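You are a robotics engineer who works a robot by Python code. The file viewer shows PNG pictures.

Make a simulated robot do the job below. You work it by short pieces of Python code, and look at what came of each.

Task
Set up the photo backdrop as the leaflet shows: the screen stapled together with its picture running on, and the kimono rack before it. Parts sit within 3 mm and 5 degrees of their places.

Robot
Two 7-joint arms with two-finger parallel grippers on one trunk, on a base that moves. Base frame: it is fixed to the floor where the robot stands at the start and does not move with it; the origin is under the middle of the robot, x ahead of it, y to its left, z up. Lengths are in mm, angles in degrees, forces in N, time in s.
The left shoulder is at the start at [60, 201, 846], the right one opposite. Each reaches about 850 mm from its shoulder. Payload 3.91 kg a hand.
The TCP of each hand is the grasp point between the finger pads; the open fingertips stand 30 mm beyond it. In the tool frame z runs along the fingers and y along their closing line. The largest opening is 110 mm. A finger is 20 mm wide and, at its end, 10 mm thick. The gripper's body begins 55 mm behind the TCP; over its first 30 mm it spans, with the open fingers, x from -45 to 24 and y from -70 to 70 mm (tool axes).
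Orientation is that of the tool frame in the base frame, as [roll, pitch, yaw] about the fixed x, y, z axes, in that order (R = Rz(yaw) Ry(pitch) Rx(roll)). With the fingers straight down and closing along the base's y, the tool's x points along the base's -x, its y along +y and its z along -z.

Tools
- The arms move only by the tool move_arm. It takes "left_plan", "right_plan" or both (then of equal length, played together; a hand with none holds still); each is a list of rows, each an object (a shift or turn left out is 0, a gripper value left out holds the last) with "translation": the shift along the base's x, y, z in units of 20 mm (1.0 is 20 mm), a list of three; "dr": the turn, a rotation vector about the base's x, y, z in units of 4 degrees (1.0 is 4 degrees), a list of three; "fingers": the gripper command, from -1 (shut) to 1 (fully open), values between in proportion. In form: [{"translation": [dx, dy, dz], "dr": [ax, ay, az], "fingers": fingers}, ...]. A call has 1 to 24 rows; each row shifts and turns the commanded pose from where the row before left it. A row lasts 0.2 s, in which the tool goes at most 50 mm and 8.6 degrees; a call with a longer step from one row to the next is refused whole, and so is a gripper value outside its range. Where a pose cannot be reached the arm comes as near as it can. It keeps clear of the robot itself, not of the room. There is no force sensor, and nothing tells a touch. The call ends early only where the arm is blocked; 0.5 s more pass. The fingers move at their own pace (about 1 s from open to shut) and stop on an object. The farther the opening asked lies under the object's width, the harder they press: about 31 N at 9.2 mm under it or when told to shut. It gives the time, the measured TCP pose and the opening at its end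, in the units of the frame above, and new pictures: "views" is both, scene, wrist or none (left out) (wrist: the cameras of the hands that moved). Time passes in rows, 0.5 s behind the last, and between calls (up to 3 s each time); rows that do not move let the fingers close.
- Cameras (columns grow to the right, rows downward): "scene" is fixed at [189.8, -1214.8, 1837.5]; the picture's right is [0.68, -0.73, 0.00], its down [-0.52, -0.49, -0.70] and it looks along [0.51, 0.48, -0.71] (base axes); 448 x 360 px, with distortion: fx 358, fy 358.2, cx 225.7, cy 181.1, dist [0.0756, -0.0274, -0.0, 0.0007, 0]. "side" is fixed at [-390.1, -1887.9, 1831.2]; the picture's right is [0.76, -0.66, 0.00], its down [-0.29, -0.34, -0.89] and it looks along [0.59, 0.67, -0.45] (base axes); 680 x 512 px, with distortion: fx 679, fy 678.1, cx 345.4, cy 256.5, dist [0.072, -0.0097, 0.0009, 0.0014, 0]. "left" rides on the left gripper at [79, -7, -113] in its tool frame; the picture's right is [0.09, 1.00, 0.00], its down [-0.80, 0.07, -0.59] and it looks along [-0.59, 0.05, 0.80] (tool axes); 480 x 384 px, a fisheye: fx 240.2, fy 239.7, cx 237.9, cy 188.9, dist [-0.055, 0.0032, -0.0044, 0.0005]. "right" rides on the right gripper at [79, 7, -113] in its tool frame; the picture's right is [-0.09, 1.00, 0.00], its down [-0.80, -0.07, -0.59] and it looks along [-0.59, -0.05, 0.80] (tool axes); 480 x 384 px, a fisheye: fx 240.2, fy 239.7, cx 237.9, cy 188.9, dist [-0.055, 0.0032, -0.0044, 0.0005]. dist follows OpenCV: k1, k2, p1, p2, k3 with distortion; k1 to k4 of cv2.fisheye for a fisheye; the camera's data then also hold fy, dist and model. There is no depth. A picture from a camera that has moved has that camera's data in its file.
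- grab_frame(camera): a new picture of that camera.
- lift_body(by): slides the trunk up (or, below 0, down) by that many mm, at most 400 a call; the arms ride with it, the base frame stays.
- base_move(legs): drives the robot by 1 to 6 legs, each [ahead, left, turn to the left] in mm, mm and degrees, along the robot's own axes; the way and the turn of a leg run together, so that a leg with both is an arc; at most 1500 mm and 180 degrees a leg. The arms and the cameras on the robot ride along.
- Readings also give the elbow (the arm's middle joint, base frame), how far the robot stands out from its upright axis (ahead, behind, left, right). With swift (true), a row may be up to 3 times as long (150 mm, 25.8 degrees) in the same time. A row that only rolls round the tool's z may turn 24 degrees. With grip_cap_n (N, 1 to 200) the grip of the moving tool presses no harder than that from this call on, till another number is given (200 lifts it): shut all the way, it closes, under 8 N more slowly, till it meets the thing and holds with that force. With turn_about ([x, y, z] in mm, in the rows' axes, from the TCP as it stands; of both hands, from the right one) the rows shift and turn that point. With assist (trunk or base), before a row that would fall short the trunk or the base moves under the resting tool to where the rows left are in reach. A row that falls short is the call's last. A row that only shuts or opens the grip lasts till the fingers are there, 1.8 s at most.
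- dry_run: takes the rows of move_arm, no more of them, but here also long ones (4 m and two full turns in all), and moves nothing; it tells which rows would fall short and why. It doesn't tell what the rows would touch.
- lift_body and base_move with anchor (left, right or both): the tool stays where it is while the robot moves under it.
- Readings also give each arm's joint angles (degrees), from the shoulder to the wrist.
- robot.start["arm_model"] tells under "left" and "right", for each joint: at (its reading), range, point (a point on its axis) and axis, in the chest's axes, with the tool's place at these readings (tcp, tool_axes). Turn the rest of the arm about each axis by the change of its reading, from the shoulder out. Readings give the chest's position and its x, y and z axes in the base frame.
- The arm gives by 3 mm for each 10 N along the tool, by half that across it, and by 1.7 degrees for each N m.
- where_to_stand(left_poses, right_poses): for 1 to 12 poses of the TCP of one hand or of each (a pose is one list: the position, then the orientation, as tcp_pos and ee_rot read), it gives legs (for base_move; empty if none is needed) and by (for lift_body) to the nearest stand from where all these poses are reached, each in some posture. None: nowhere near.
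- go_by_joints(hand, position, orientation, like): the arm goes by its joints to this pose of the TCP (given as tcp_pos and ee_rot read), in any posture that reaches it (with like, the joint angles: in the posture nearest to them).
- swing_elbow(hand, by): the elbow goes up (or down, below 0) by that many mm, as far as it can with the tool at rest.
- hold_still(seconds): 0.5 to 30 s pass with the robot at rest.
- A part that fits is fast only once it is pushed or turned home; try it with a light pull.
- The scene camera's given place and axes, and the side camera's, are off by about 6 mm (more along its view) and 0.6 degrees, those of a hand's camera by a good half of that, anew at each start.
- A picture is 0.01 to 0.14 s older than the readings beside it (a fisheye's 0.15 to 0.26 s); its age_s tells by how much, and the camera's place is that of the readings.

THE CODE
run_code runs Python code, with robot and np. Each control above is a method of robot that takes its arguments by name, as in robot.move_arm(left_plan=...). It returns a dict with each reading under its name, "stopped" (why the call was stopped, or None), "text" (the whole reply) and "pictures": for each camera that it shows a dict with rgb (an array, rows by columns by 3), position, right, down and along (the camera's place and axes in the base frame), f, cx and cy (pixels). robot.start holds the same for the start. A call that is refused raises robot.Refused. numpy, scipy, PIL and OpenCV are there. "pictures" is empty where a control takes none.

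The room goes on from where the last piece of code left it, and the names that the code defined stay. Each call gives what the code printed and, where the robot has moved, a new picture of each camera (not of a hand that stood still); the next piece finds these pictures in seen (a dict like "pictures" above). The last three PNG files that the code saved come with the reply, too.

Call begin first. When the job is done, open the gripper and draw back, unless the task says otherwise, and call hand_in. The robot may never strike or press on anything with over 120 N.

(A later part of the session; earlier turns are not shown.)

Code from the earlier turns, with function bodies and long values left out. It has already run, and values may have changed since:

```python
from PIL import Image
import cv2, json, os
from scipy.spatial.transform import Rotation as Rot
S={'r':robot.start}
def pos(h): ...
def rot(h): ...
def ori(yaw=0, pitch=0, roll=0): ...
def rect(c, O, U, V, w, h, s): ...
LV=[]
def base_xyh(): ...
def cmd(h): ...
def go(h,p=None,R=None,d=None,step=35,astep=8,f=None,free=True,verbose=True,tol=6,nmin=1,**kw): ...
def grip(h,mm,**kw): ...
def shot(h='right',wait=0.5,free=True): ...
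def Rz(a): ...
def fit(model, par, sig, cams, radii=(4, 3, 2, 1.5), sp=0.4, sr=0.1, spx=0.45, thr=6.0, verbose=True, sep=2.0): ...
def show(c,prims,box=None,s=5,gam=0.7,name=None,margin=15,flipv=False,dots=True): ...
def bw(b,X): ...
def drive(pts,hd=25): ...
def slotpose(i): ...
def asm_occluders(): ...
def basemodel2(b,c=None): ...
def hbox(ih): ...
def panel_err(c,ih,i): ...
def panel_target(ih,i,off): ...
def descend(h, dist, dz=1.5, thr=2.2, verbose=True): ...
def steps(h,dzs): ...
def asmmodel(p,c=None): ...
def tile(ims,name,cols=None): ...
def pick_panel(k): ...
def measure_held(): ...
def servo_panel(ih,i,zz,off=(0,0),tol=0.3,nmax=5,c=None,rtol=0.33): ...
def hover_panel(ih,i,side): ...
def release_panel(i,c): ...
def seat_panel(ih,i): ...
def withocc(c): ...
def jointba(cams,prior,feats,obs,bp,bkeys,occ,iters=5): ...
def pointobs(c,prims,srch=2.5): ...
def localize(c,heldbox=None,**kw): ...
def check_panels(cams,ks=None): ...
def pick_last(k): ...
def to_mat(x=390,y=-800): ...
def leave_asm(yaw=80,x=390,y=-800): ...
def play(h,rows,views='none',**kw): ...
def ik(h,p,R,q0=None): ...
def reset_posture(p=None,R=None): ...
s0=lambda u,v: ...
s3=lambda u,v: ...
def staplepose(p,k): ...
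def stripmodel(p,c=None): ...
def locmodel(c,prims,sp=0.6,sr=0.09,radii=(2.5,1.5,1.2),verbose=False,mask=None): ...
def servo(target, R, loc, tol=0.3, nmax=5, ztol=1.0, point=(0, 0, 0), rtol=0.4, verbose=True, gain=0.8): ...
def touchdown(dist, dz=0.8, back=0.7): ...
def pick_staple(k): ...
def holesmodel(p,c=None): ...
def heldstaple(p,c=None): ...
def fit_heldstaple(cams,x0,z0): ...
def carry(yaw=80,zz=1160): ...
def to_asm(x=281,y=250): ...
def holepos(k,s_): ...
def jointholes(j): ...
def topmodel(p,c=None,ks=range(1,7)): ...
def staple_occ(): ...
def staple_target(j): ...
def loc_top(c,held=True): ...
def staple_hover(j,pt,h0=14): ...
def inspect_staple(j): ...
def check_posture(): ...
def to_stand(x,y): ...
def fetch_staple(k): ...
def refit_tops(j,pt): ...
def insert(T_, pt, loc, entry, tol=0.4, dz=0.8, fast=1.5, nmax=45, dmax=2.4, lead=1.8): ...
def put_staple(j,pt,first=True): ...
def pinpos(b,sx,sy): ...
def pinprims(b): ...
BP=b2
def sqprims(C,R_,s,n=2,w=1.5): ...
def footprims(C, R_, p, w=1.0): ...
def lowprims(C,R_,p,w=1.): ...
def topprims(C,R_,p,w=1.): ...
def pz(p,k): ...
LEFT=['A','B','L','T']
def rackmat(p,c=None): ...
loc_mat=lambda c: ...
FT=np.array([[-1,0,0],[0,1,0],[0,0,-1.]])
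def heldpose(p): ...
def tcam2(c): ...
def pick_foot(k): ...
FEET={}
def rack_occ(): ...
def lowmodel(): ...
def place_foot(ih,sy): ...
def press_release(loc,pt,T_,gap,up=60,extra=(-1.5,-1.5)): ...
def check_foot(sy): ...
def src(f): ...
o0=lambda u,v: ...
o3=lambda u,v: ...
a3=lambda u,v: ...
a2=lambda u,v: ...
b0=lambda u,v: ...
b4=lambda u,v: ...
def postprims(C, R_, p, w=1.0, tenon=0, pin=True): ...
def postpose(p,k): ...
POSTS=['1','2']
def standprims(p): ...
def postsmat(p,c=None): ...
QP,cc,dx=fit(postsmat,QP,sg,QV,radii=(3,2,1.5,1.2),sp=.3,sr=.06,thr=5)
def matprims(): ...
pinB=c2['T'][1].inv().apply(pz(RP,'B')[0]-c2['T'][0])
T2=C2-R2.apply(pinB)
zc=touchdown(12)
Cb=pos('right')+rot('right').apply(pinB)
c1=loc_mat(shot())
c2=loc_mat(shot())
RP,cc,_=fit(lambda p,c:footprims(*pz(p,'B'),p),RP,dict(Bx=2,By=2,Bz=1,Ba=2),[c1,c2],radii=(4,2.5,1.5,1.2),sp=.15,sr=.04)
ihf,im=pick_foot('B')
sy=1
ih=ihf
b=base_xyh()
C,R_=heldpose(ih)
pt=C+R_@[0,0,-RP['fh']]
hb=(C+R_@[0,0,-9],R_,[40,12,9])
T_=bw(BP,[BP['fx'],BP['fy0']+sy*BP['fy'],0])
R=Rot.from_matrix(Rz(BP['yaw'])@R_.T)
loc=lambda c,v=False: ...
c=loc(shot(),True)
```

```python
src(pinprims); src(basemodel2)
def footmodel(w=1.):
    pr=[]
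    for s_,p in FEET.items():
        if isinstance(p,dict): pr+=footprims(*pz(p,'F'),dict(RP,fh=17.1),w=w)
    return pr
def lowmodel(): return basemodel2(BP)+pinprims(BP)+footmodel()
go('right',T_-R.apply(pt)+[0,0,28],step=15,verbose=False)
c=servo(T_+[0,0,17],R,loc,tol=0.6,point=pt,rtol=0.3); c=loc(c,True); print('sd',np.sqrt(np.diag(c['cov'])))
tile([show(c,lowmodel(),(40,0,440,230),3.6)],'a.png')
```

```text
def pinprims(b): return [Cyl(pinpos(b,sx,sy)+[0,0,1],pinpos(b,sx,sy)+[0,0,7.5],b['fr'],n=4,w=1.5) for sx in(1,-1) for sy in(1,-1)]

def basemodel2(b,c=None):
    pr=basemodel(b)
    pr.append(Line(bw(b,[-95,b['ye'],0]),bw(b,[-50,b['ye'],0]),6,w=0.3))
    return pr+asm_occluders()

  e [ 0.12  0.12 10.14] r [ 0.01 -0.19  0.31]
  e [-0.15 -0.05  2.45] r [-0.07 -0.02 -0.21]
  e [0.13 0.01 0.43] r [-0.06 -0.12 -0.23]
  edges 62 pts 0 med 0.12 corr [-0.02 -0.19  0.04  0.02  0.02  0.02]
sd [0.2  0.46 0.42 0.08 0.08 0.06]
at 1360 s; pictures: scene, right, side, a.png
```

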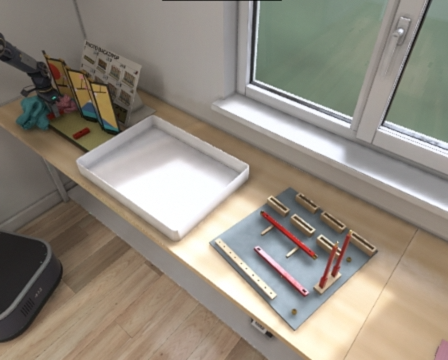

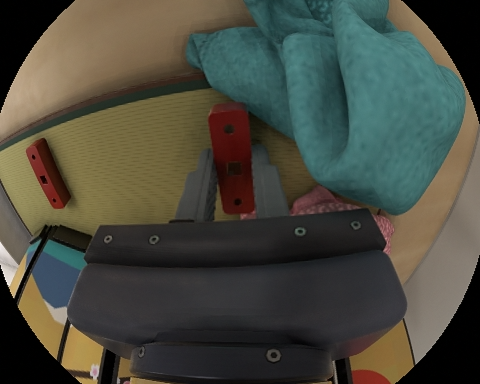

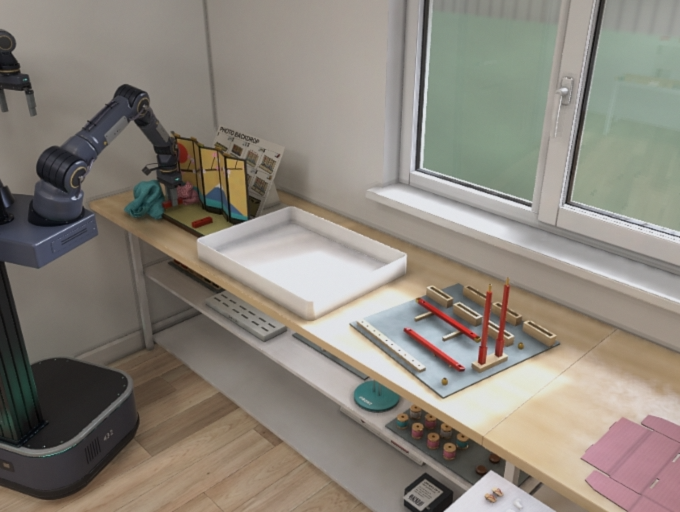

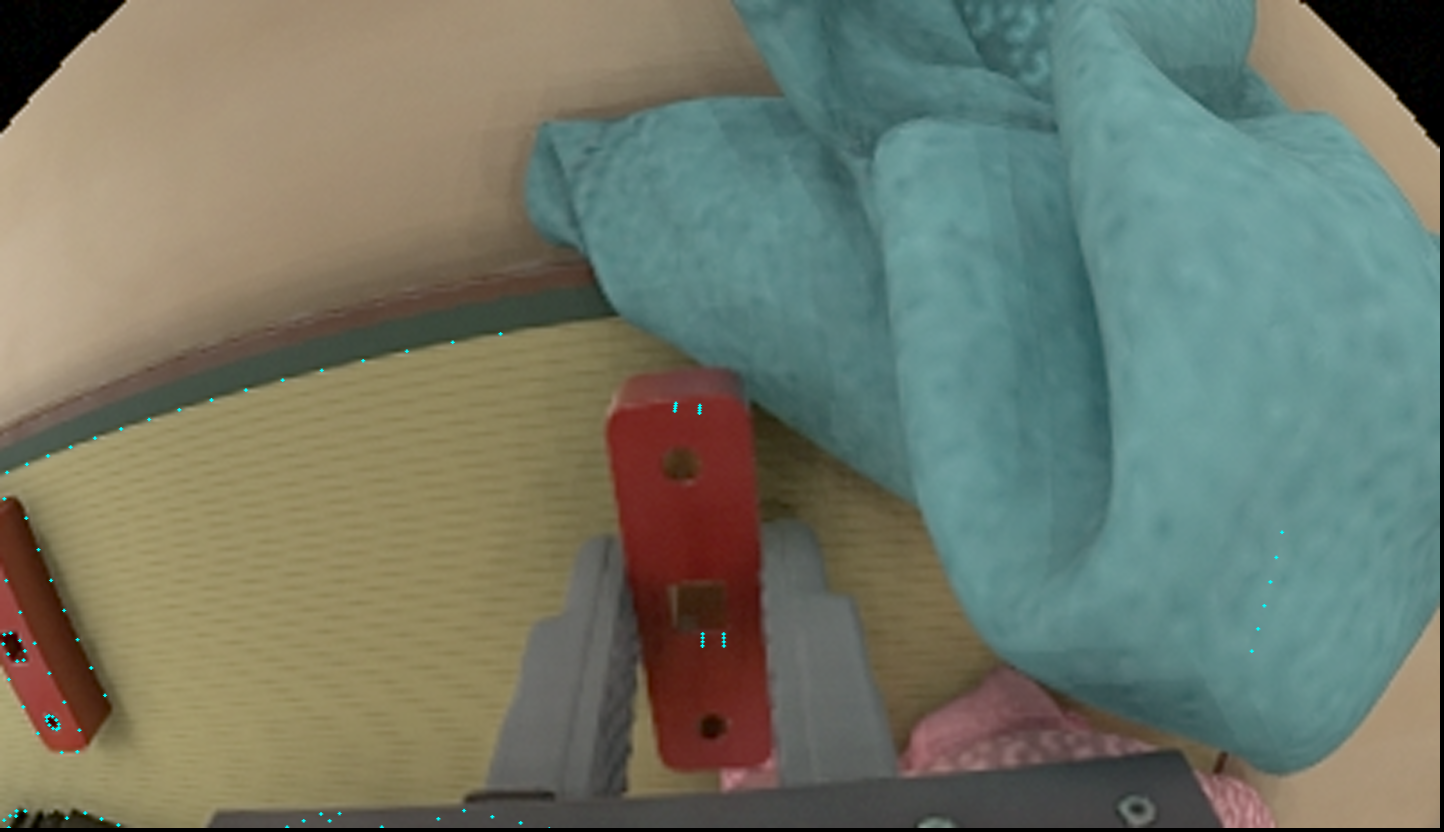

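```python
e,c2=insert(T_,pt,loc,9.5); print(e)
tile([show(c2,lowmodel(),(40,0,440,230),3.6)],'a.png')
```

```text
0.1,0.0,17.5|-0.0 -0.0,-0.2,13.1|-0.4 0.0,-0.3,11.2|-0.2 -0.9,0.2,10.4|-0.3 -0.0,1.1,10.4|-0.2 0.6,-0.2,10.8|0.1 0.6,-0.2,10.7|0.1 -0.8,-0.1,10.9|0.3 -0.1,0.3,10.3|-0.3 0.1,-0.8,8.9|-1.0 0.1,-0.8,8.8|-1.0 0.1,0.5,9.2|-0.6 0.1,0.5,9.2|-0.6 0.1,0.5,9.2|-0.6 -0.7,-0.2,9.5|-0.3 0.1,0.5,9.4|-0.4 0.1,0.4,9.5|-0.4 0.2,-0.0,8.6|-0.4 -0.5,-0.6,8.2|-0.0 0.2,0.2,8.4|0.2 0.1,-0.2,7.6|0.2 0.1,-0.0,6.0|0.0 -0.2,-0.2,4.6|0.2 -0.2,-0.3,3.5|0.6 0.4,-0.0,1.4|-0.0 0.4,-0.2,0.5|0.6 -0.4,-0.4,-0.9|0.7 -0.3,-0.5,-1.1|2.0 -0.4,-0.1,-0.6|4.0
[-0.42 -0.14 -0.63]
at 1387 s; pictures: scene, right, side, a.png
```

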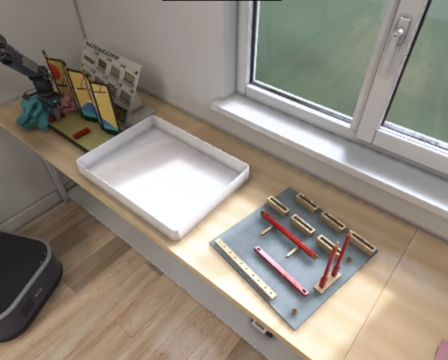

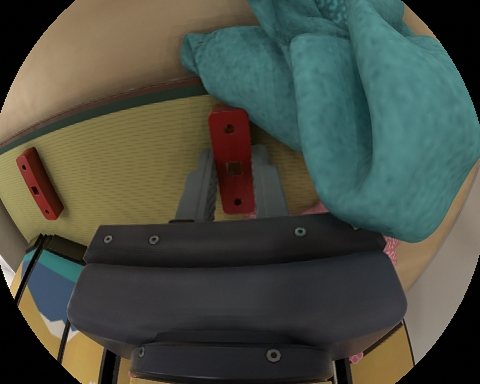

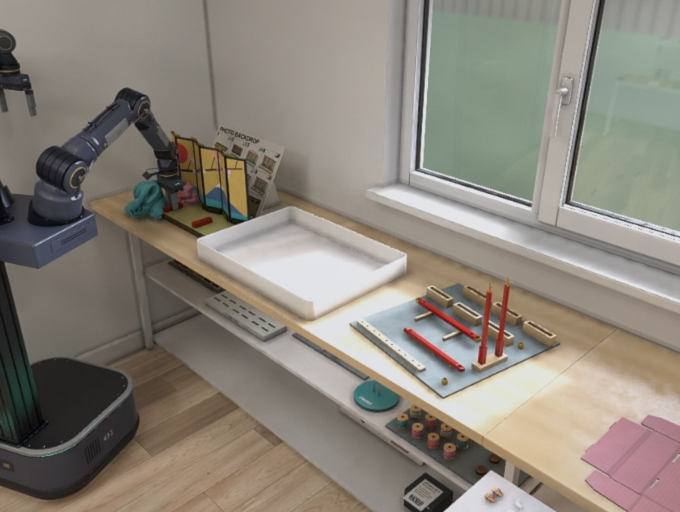

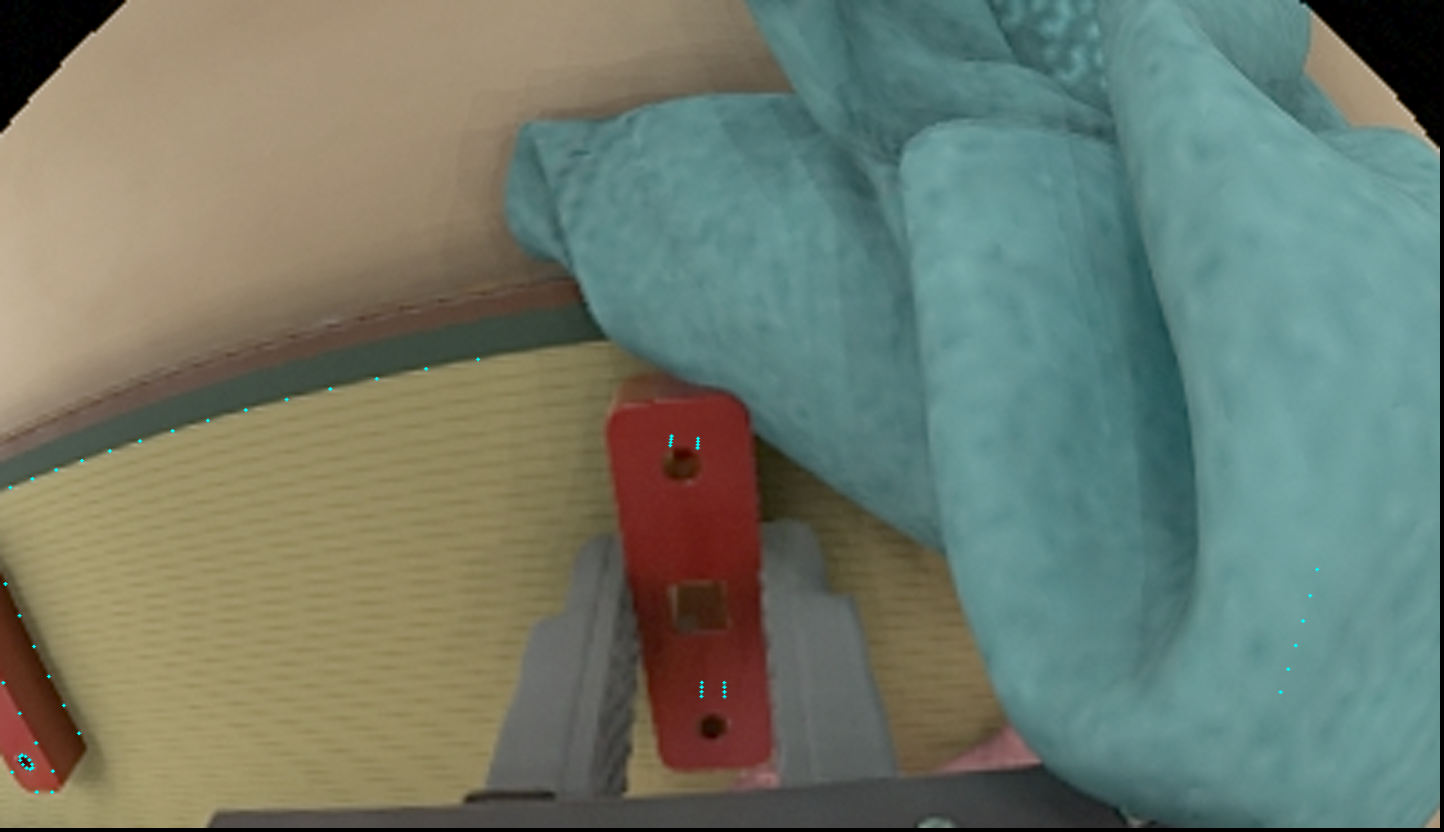

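```python
press_release(loc,pt,T_,40,extra=(-1.0,))
FEET[1]=True
im=check_foot(1); tile([im],'a.png'); print(FEET)
```

```text
824.2/829.1
seated [-0.33  0.01 -0.72]
foot 1 [-0.51  0.02 17.37] 0.135165362482216
{-1: {'Fx': np.float64(713.2273575286226), 'Fy': np.float64(204.01505541228843), 'Fz': np.float64(813.0792904200188), 'Fa': np.float64(3.827336241629107)}, 1: {'Fx': np.float64(700.6480580662844), 'Fy': np.float64(404.3762597529676), 'Fz': np.float64(813.3552886724165), 'Fa': np.float64(3.7001390527084865)}}
at 1395 s; pictures: scene, right, side, a.png
```

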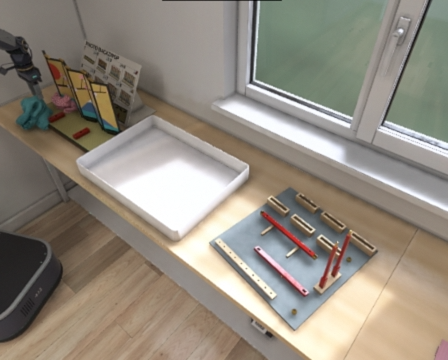

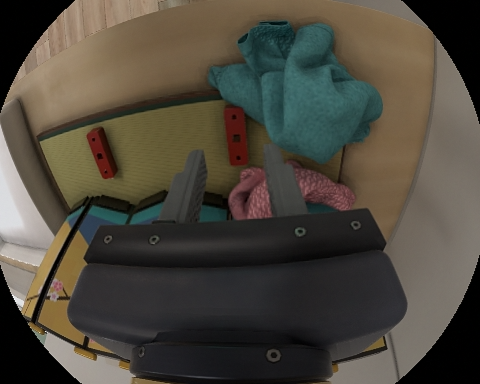

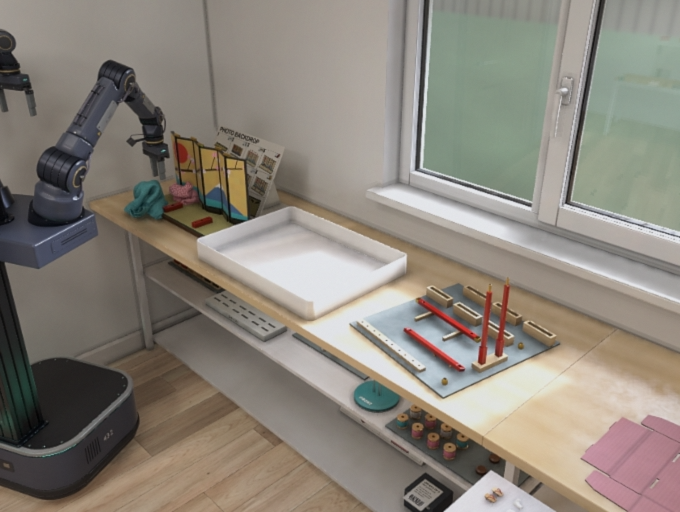

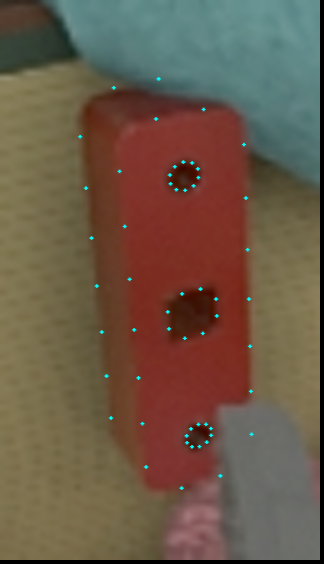

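```python
import os,glob
print(sorted(glob.glob('*.png')))
for k,v in list(globals().items()):
    if isinstance(v,dict) and 'rgb' in v: print(k,np.round(v['position']),end='; ')
    elif isinstance(v,(list,tuple)) and len(v) and isinstance(v[0],dict) and 'rgb' in v[0]: print('\nL',k,[np.round(x['position']).astype(int).tolist() for x in v if isinstance(x,dict)])
    elif isinstance(v,dict) and len(v) and all(isinstance(x,dict) and 'rgb' in x for x in v.values()): print('\nD',k,{a:np.round(x['position']).astype(int).tolist() for a,x in v.items()})
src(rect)
```

```text
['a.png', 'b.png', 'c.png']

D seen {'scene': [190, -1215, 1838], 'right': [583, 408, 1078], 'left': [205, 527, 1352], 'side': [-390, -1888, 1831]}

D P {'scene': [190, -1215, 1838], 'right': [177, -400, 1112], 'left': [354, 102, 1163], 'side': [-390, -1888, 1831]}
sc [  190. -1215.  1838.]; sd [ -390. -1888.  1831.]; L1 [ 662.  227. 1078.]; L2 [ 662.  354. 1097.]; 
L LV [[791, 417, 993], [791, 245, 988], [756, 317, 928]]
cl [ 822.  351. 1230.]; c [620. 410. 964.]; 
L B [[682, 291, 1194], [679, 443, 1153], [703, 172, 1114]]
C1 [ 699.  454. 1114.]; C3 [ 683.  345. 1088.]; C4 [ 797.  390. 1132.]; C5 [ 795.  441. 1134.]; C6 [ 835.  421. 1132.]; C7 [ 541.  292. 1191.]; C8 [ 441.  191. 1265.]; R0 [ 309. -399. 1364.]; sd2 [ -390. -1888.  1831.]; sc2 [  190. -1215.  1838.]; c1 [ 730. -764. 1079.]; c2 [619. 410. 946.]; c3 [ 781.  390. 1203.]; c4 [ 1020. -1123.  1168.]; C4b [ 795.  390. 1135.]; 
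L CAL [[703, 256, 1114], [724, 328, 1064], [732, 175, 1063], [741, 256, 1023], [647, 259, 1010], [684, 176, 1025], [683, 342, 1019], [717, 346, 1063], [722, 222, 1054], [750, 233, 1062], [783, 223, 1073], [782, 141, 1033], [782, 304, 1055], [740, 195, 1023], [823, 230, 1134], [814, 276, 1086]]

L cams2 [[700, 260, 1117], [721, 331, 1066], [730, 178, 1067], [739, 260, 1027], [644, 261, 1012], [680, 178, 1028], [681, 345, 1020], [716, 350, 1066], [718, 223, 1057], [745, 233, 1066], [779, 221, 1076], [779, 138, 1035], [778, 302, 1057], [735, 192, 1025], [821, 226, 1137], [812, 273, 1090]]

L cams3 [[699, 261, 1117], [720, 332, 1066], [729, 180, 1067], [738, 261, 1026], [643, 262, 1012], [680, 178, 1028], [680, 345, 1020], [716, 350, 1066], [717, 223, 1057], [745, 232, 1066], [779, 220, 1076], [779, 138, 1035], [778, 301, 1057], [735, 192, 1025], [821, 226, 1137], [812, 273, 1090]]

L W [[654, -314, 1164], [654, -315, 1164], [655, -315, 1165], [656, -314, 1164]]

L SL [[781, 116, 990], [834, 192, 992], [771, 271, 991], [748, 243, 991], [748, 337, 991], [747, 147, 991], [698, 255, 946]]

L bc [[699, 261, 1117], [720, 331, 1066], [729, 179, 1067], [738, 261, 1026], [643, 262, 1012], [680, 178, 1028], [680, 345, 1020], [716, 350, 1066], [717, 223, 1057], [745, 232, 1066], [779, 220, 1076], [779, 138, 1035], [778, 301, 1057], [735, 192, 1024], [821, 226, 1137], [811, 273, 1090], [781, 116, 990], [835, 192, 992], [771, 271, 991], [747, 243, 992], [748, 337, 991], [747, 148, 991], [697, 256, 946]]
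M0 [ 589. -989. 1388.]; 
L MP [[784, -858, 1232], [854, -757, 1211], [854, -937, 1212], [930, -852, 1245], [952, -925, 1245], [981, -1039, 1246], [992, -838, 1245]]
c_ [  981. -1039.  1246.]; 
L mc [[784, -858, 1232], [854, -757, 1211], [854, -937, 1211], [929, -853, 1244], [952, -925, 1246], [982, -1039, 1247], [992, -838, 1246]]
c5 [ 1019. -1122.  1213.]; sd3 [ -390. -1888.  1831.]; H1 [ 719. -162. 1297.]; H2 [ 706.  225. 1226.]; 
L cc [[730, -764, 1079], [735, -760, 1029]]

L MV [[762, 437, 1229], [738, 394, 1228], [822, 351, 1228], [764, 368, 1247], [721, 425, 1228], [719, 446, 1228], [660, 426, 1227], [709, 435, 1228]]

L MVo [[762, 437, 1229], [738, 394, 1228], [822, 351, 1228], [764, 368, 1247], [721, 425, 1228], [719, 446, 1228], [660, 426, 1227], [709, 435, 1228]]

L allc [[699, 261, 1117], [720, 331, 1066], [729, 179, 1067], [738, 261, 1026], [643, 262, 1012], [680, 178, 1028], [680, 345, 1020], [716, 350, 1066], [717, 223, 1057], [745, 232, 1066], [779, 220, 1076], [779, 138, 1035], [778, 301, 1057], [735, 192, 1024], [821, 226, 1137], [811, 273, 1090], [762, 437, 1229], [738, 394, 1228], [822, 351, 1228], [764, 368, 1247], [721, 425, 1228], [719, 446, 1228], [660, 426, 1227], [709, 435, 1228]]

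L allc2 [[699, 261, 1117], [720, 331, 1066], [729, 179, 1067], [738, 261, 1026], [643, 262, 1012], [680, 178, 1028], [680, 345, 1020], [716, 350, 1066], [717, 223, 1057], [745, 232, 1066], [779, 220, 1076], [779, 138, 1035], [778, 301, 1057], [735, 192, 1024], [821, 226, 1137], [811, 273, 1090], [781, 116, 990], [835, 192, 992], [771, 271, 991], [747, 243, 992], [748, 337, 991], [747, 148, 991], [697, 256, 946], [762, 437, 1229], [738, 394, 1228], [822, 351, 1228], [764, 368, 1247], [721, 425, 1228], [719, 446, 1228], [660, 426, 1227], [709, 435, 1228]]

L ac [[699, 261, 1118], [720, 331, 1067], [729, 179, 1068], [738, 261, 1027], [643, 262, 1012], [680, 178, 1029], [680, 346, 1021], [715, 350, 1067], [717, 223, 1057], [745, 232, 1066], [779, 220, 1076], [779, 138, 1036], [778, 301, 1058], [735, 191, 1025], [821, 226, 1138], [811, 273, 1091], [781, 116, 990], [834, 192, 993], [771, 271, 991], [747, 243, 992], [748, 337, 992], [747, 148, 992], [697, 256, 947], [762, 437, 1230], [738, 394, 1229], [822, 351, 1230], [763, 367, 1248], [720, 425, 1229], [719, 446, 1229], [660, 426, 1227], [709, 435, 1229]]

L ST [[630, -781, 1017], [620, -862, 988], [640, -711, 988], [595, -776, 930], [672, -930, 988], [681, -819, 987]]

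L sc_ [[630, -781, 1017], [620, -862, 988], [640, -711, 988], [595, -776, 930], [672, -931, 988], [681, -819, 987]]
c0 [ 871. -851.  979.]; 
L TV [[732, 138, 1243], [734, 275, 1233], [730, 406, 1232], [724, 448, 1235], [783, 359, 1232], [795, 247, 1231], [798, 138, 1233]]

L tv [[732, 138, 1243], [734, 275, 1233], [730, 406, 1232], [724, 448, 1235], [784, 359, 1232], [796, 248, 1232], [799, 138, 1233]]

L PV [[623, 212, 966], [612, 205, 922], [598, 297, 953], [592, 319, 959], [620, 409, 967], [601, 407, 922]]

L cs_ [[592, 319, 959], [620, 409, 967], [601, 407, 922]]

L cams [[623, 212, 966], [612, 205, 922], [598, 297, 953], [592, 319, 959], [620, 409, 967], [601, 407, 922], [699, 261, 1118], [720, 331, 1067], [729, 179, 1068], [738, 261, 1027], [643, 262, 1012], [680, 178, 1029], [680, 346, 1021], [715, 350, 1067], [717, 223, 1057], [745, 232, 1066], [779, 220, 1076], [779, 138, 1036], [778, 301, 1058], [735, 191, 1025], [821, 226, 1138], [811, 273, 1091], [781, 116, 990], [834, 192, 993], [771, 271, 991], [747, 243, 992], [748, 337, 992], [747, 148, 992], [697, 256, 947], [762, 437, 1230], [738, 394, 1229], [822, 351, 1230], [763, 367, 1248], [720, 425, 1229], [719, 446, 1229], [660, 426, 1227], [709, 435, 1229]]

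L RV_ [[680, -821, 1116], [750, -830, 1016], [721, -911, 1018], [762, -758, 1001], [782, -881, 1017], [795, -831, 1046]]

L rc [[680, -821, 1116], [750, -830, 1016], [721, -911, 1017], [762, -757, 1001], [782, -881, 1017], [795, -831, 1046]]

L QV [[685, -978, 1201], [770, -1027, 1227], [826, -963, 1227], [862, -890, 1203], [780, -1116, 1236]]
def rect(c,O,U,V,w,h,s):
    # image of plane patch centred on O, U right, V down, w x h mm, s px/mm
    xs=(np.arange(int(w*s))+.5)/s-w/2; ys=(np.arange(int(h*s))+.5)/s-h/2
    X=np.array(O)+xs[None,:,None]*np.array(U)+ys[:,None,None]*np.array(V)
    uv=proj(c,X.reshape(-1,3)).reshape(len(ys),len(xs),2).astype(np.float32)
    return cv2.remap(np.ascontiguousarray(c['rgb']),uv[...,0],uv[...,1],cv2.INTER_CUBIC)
at 1395 s; pictures: none, as the robot has not moved
```

```python
for n,c in zip('abc',LV):
    im=np.ascontiguousarray(c['rgb'][::-1,::-1]); im=cv2.resize(im,None,fx=3,fy=3,interpolation=cv2.INTER_CUBIC); Image.fromarray(im).save(n+'.png')
```

```text
at 1395 s; pictures: a.png, b.png, c.png
```

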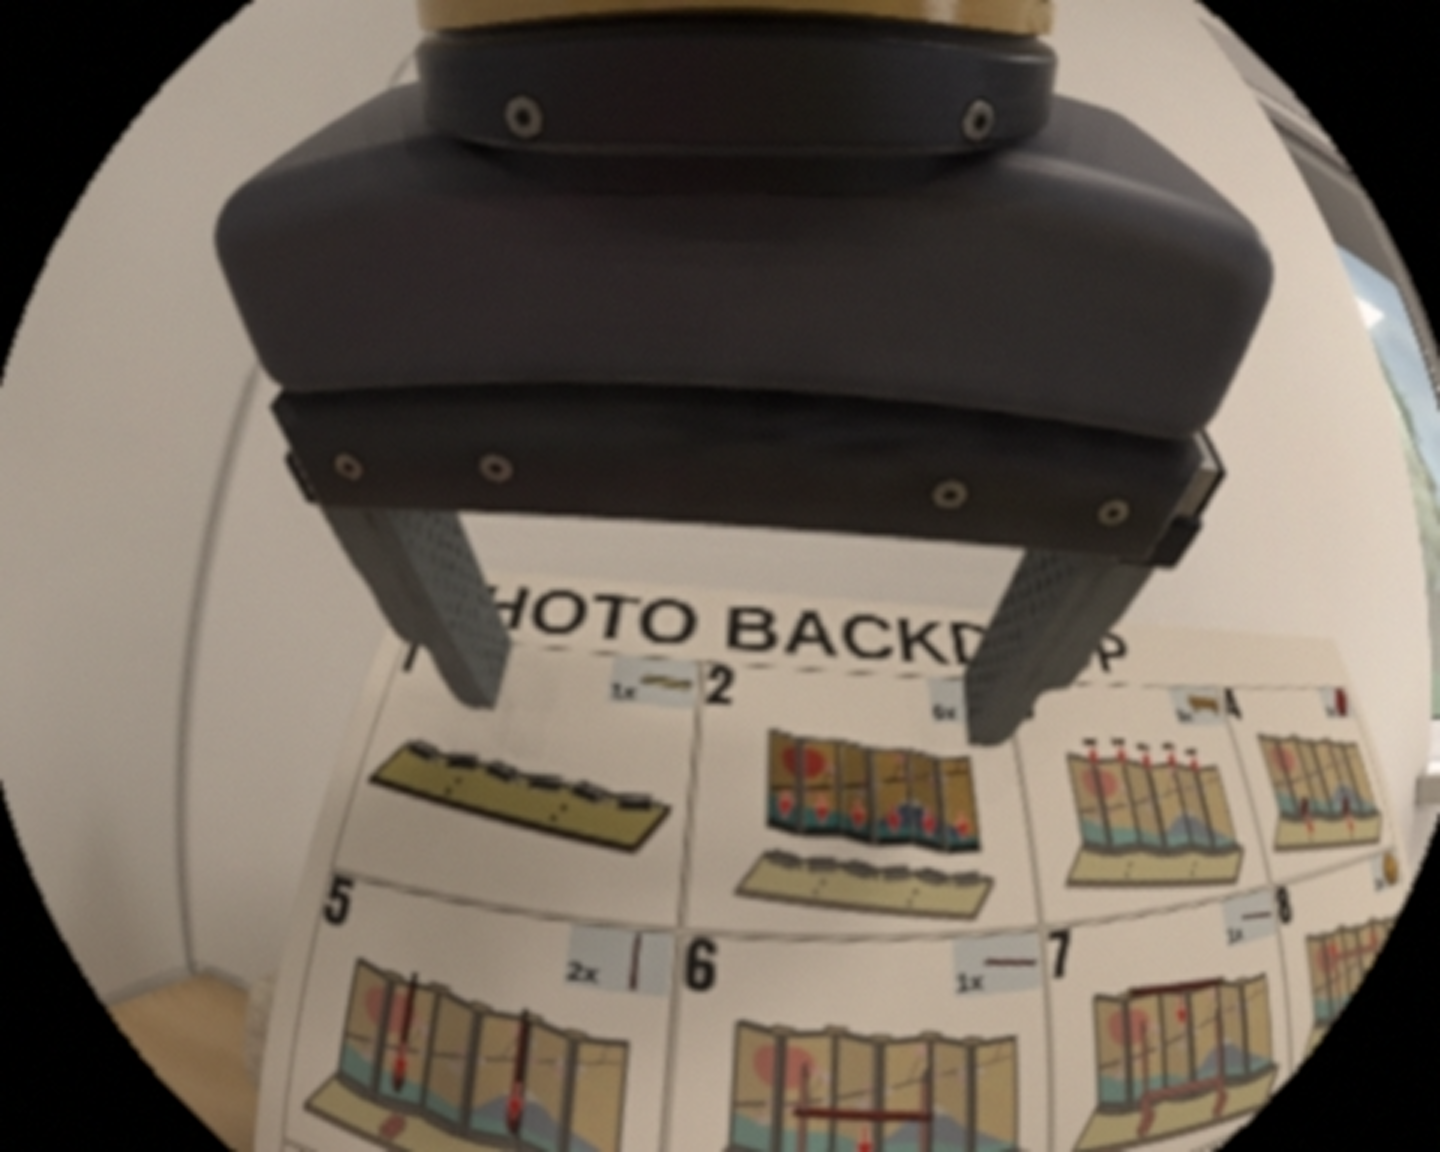

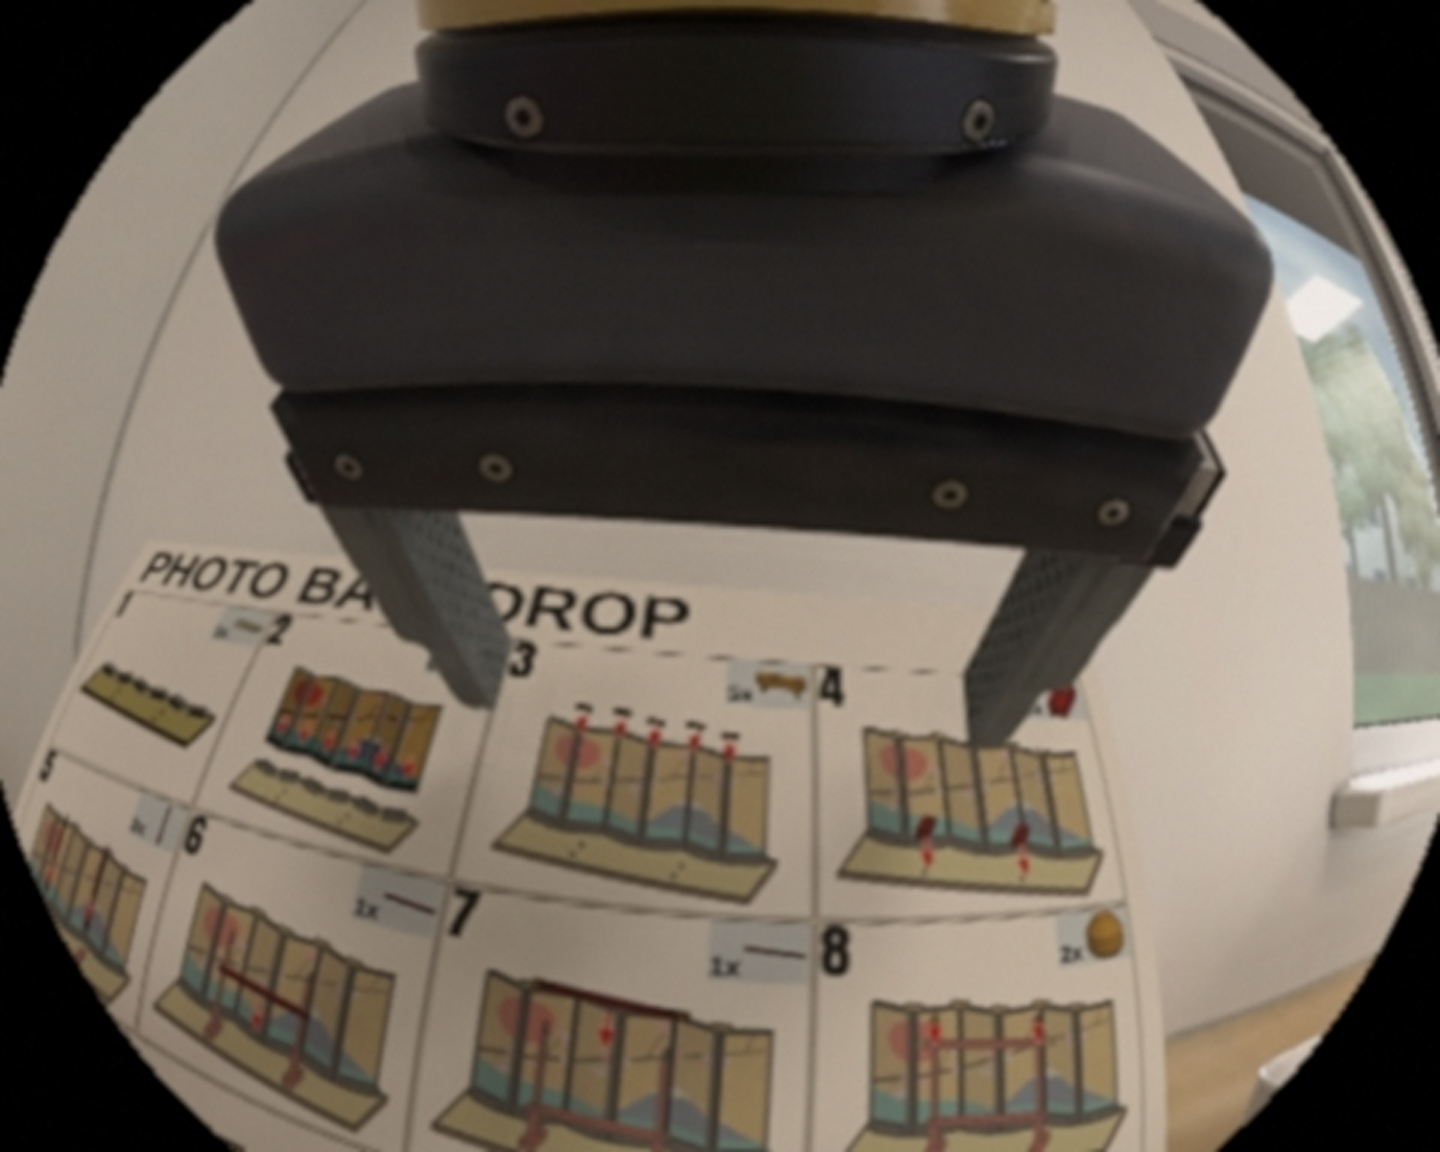

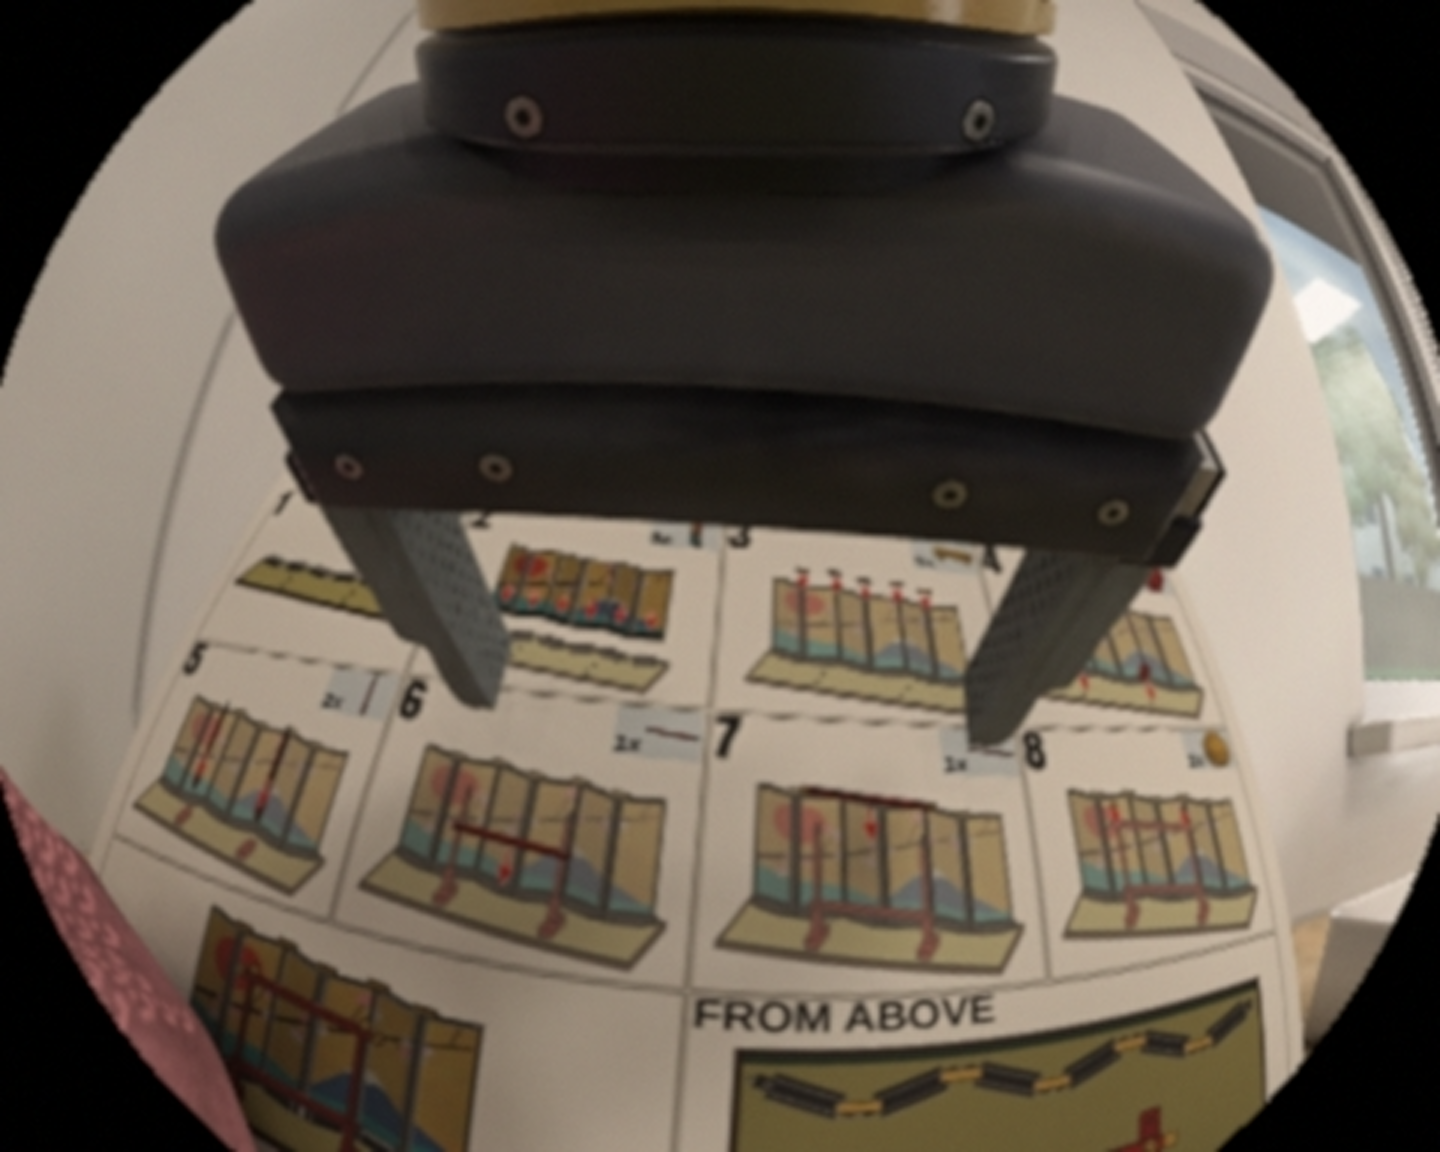

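```python
go('right',[640,250,1050],ori(3.5),verbose=False); carry(10,1160); check_posture()
drive([(190,-500),(200,-820)]); check_posture()
def postgrip(k,h): C,R_=postpose(QP,k); return C+R_@[0,0,h]
Rp=ori(QP['Sa']); grip('right',34,grip_cap_n=200)
go('right',postgrip('1',330),Rp); c0=loc_mat(shot()); print(c0['dx'])
go('right',postgrip('1',275),Rp); c=servo(postgrip('1',270),Rp,loc_mat,tol=0.7,point=(0,.3,0))
tile([show(c0,matprims(),(100,0,380,230),2.8),show(c,matprims(),(100,0,380,230),2.8)],'a.png'); print(S['r']['right_joint angles'])
```

```text
base [ 197.6 -820.8   24.7] chest [198.2, -824.1, 1133.7]
right cmd [  810.14 -1031.29  1133.12] err [-0.94 -0.31 -0.42] rerr [-0.13 -0.29  0.16] gap 34.0 q4 75.1
[-0.16  0.42  0.88  0.01  0.02  0.07]
right cmd [  810.02 -1031.35  1078.12] err [-0.72 -0.05 -0.32] rerr [ 0.09 -0.11  0.06] gap 34.0 q4 80.2
  e [0.02 0.18 5.71] r [ 0.03 -0.06  0.21]
  e [-0.19  0.43  1.52] r [ 0.   -0.05  0.2 ]
  e [0.96 0.51 0.62] r [-0.    0.    0.17]
  e [-0.2  -0.41 -0.12] r [ 0.   -0.05  0.21]
[15.5, 25.7, -12.2, 80.8, -14.0, 65.5, 9.6]
at 1413 s; pictures: scene, right, left, side, a.png
```

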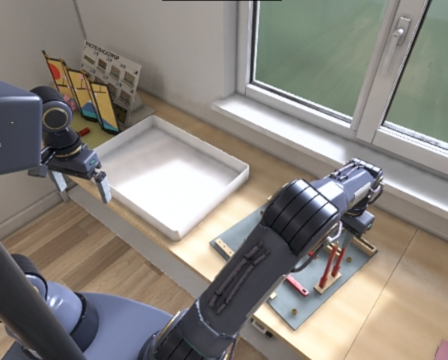

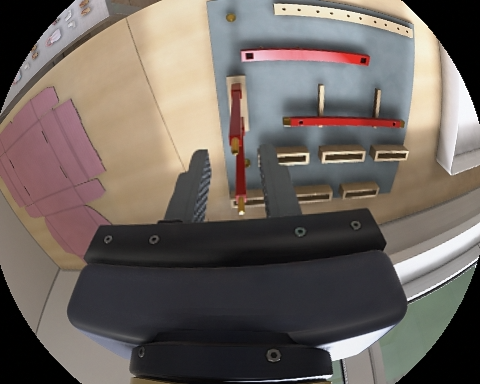

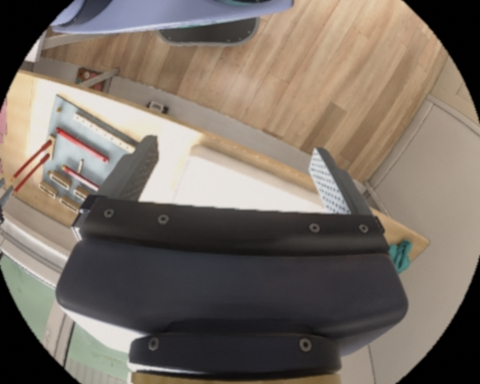

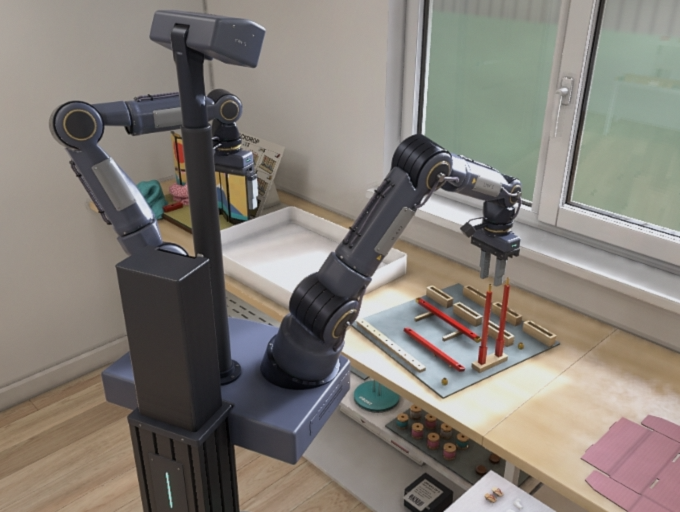

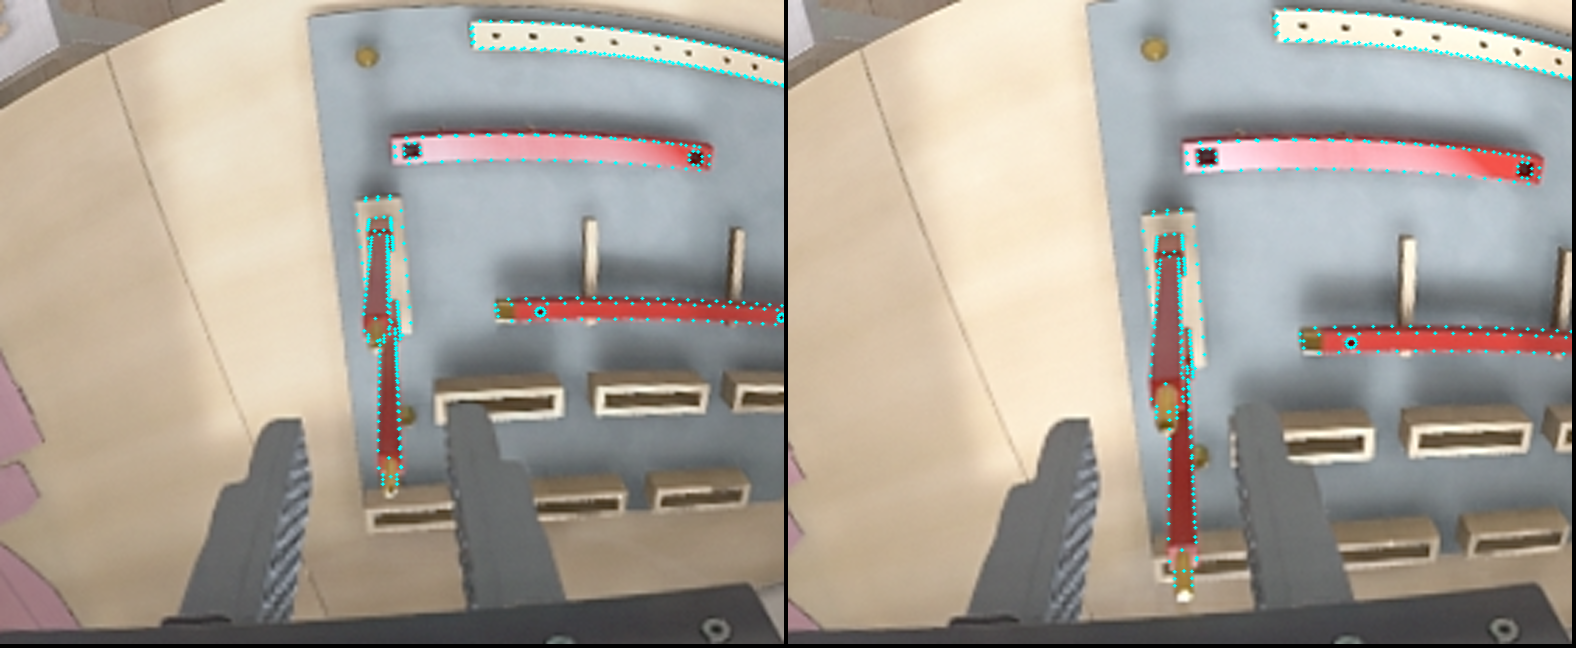

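```python
HG=192.
go('right',d=[0,0,-45],step=12,free=False,verbose=False); c=servo(postgrip('1',225),Rp,loc_mat,tol=0.8,point=(0,.3,0),nmax=3); c0=c
go('right',d=[0,0,HG-225],step=12,free=False,verbose=False); c=servo(postgrip('1',HG),Rp,loc_mat,tol=0.45,point=(0,.3,0),nmax=6,rtol=0.5); c1=c
gp=grip('right',0); print(gp); c2=loc_mat(shot(free=False))
C,R_=postpose(QP,'1'); Ti=c2['T'][1].inv(); pin=Ti.apply(C-c2['T'][0]); rin=(Ti*Rot.from_matrix(R_@FT.T)).as_rotvec(degrees=True); print(pin,rin)
tile([show(k,matprims(),(200,60,280,230),6) for k in(c0,c1,c2)],'a.png')
```

```text
e [-0.68  0.11  0.1 ] r [0.01 0.02 0.21]
  e [-1.14  0.27 -0.72] r [-0.03  0.03  0.2 ]
  e [-0.11  0.25  0.91] r [-0.03 -0.    0.18]
9.2
[ -0.29  -0.06 192.64] [0.04 0.03 0.62]
at 1419 s; pictures: scene, right, side, a.png
```

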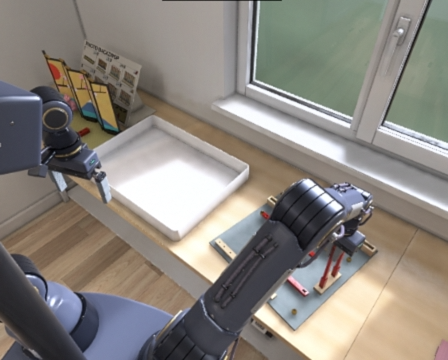

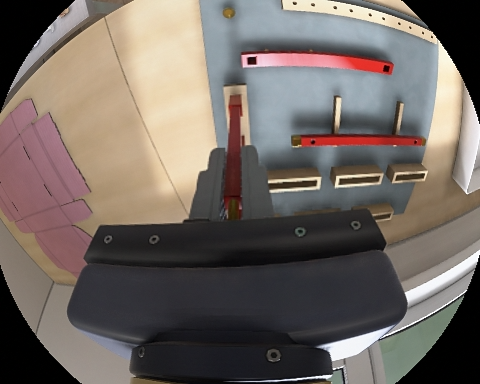

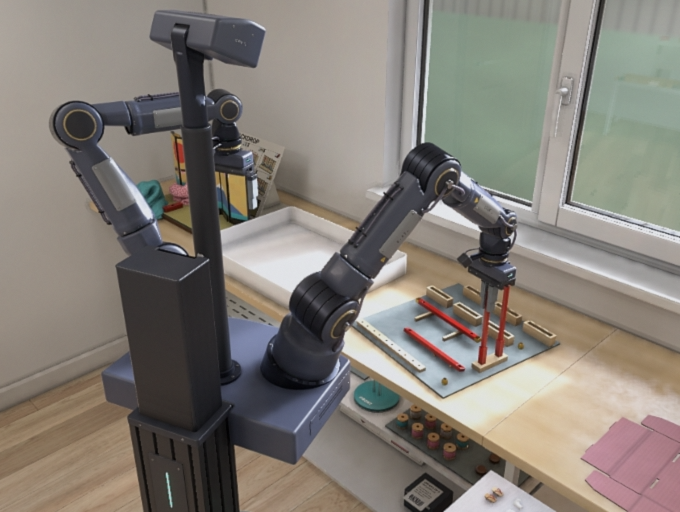

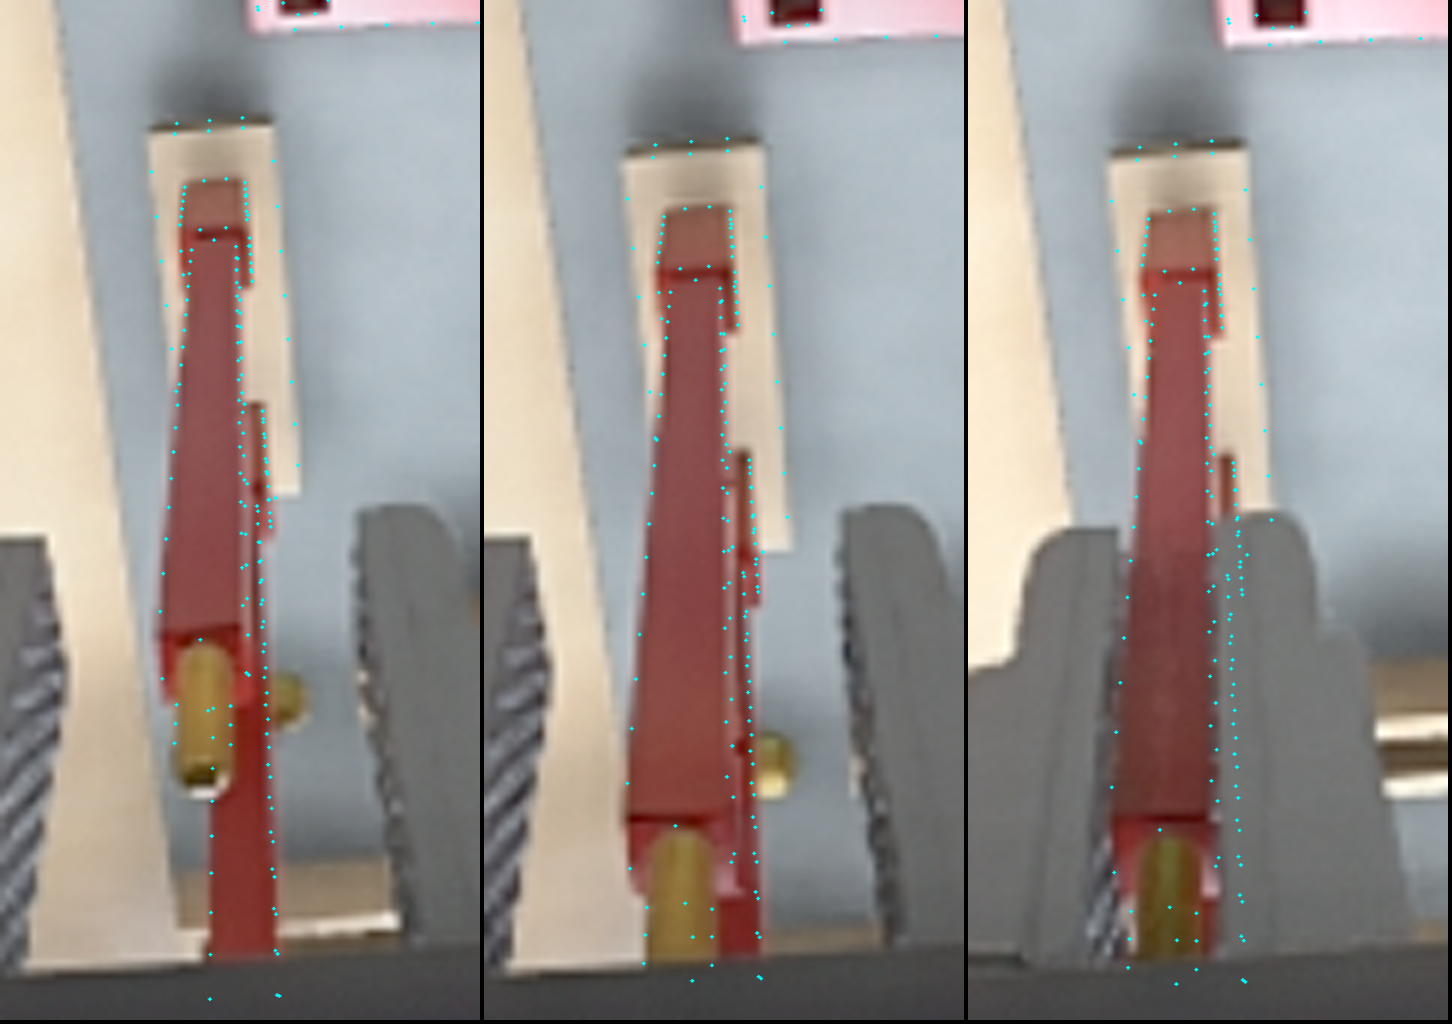

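```python
cg=c2
steps('right',[2,3,4,4,4]); c3=shot(free=False); go('right',d=[0,0,25],step=8); POSTS.remove('1'); c4=loc_mat(shot())
go('right',d=[-50,-30,30],step=20); c5=shot()
ih0=dict(x=pin[0],y=pin[1],z=pin[2],rx=rin[0],ry=rin[1],rz=0.)
hp_=lambda p,c=None,t=14:postprims(*heldpose(p),QP,tenon=t)
tile([show(tcam2(k),hp_(ih0),(215,75,260,135),9,dots=d) for k,d in((c3,False),(c4,False),(c5,False),(c5,True))],'a.png')
```

```text
996.3/996.4 999.3/999.6 1003.3/1002.8 1007.3/1007.8 1011.3/1011.8
right cmd [  810.12 -1032.47  1036.33] err [-1.22  0.67 -0.13] rerr [-0.01  0.13  0.24] gap 9.2 q4 83.3
right cmd [  759.86 -1062.27  1066.28] err [ 0.34 -0.73 -0.98] rerr [-0.01 -0.    0.17] gap 9.2 q4 92.0
at 1426 s; pictures: scene, right, side, a.png
```

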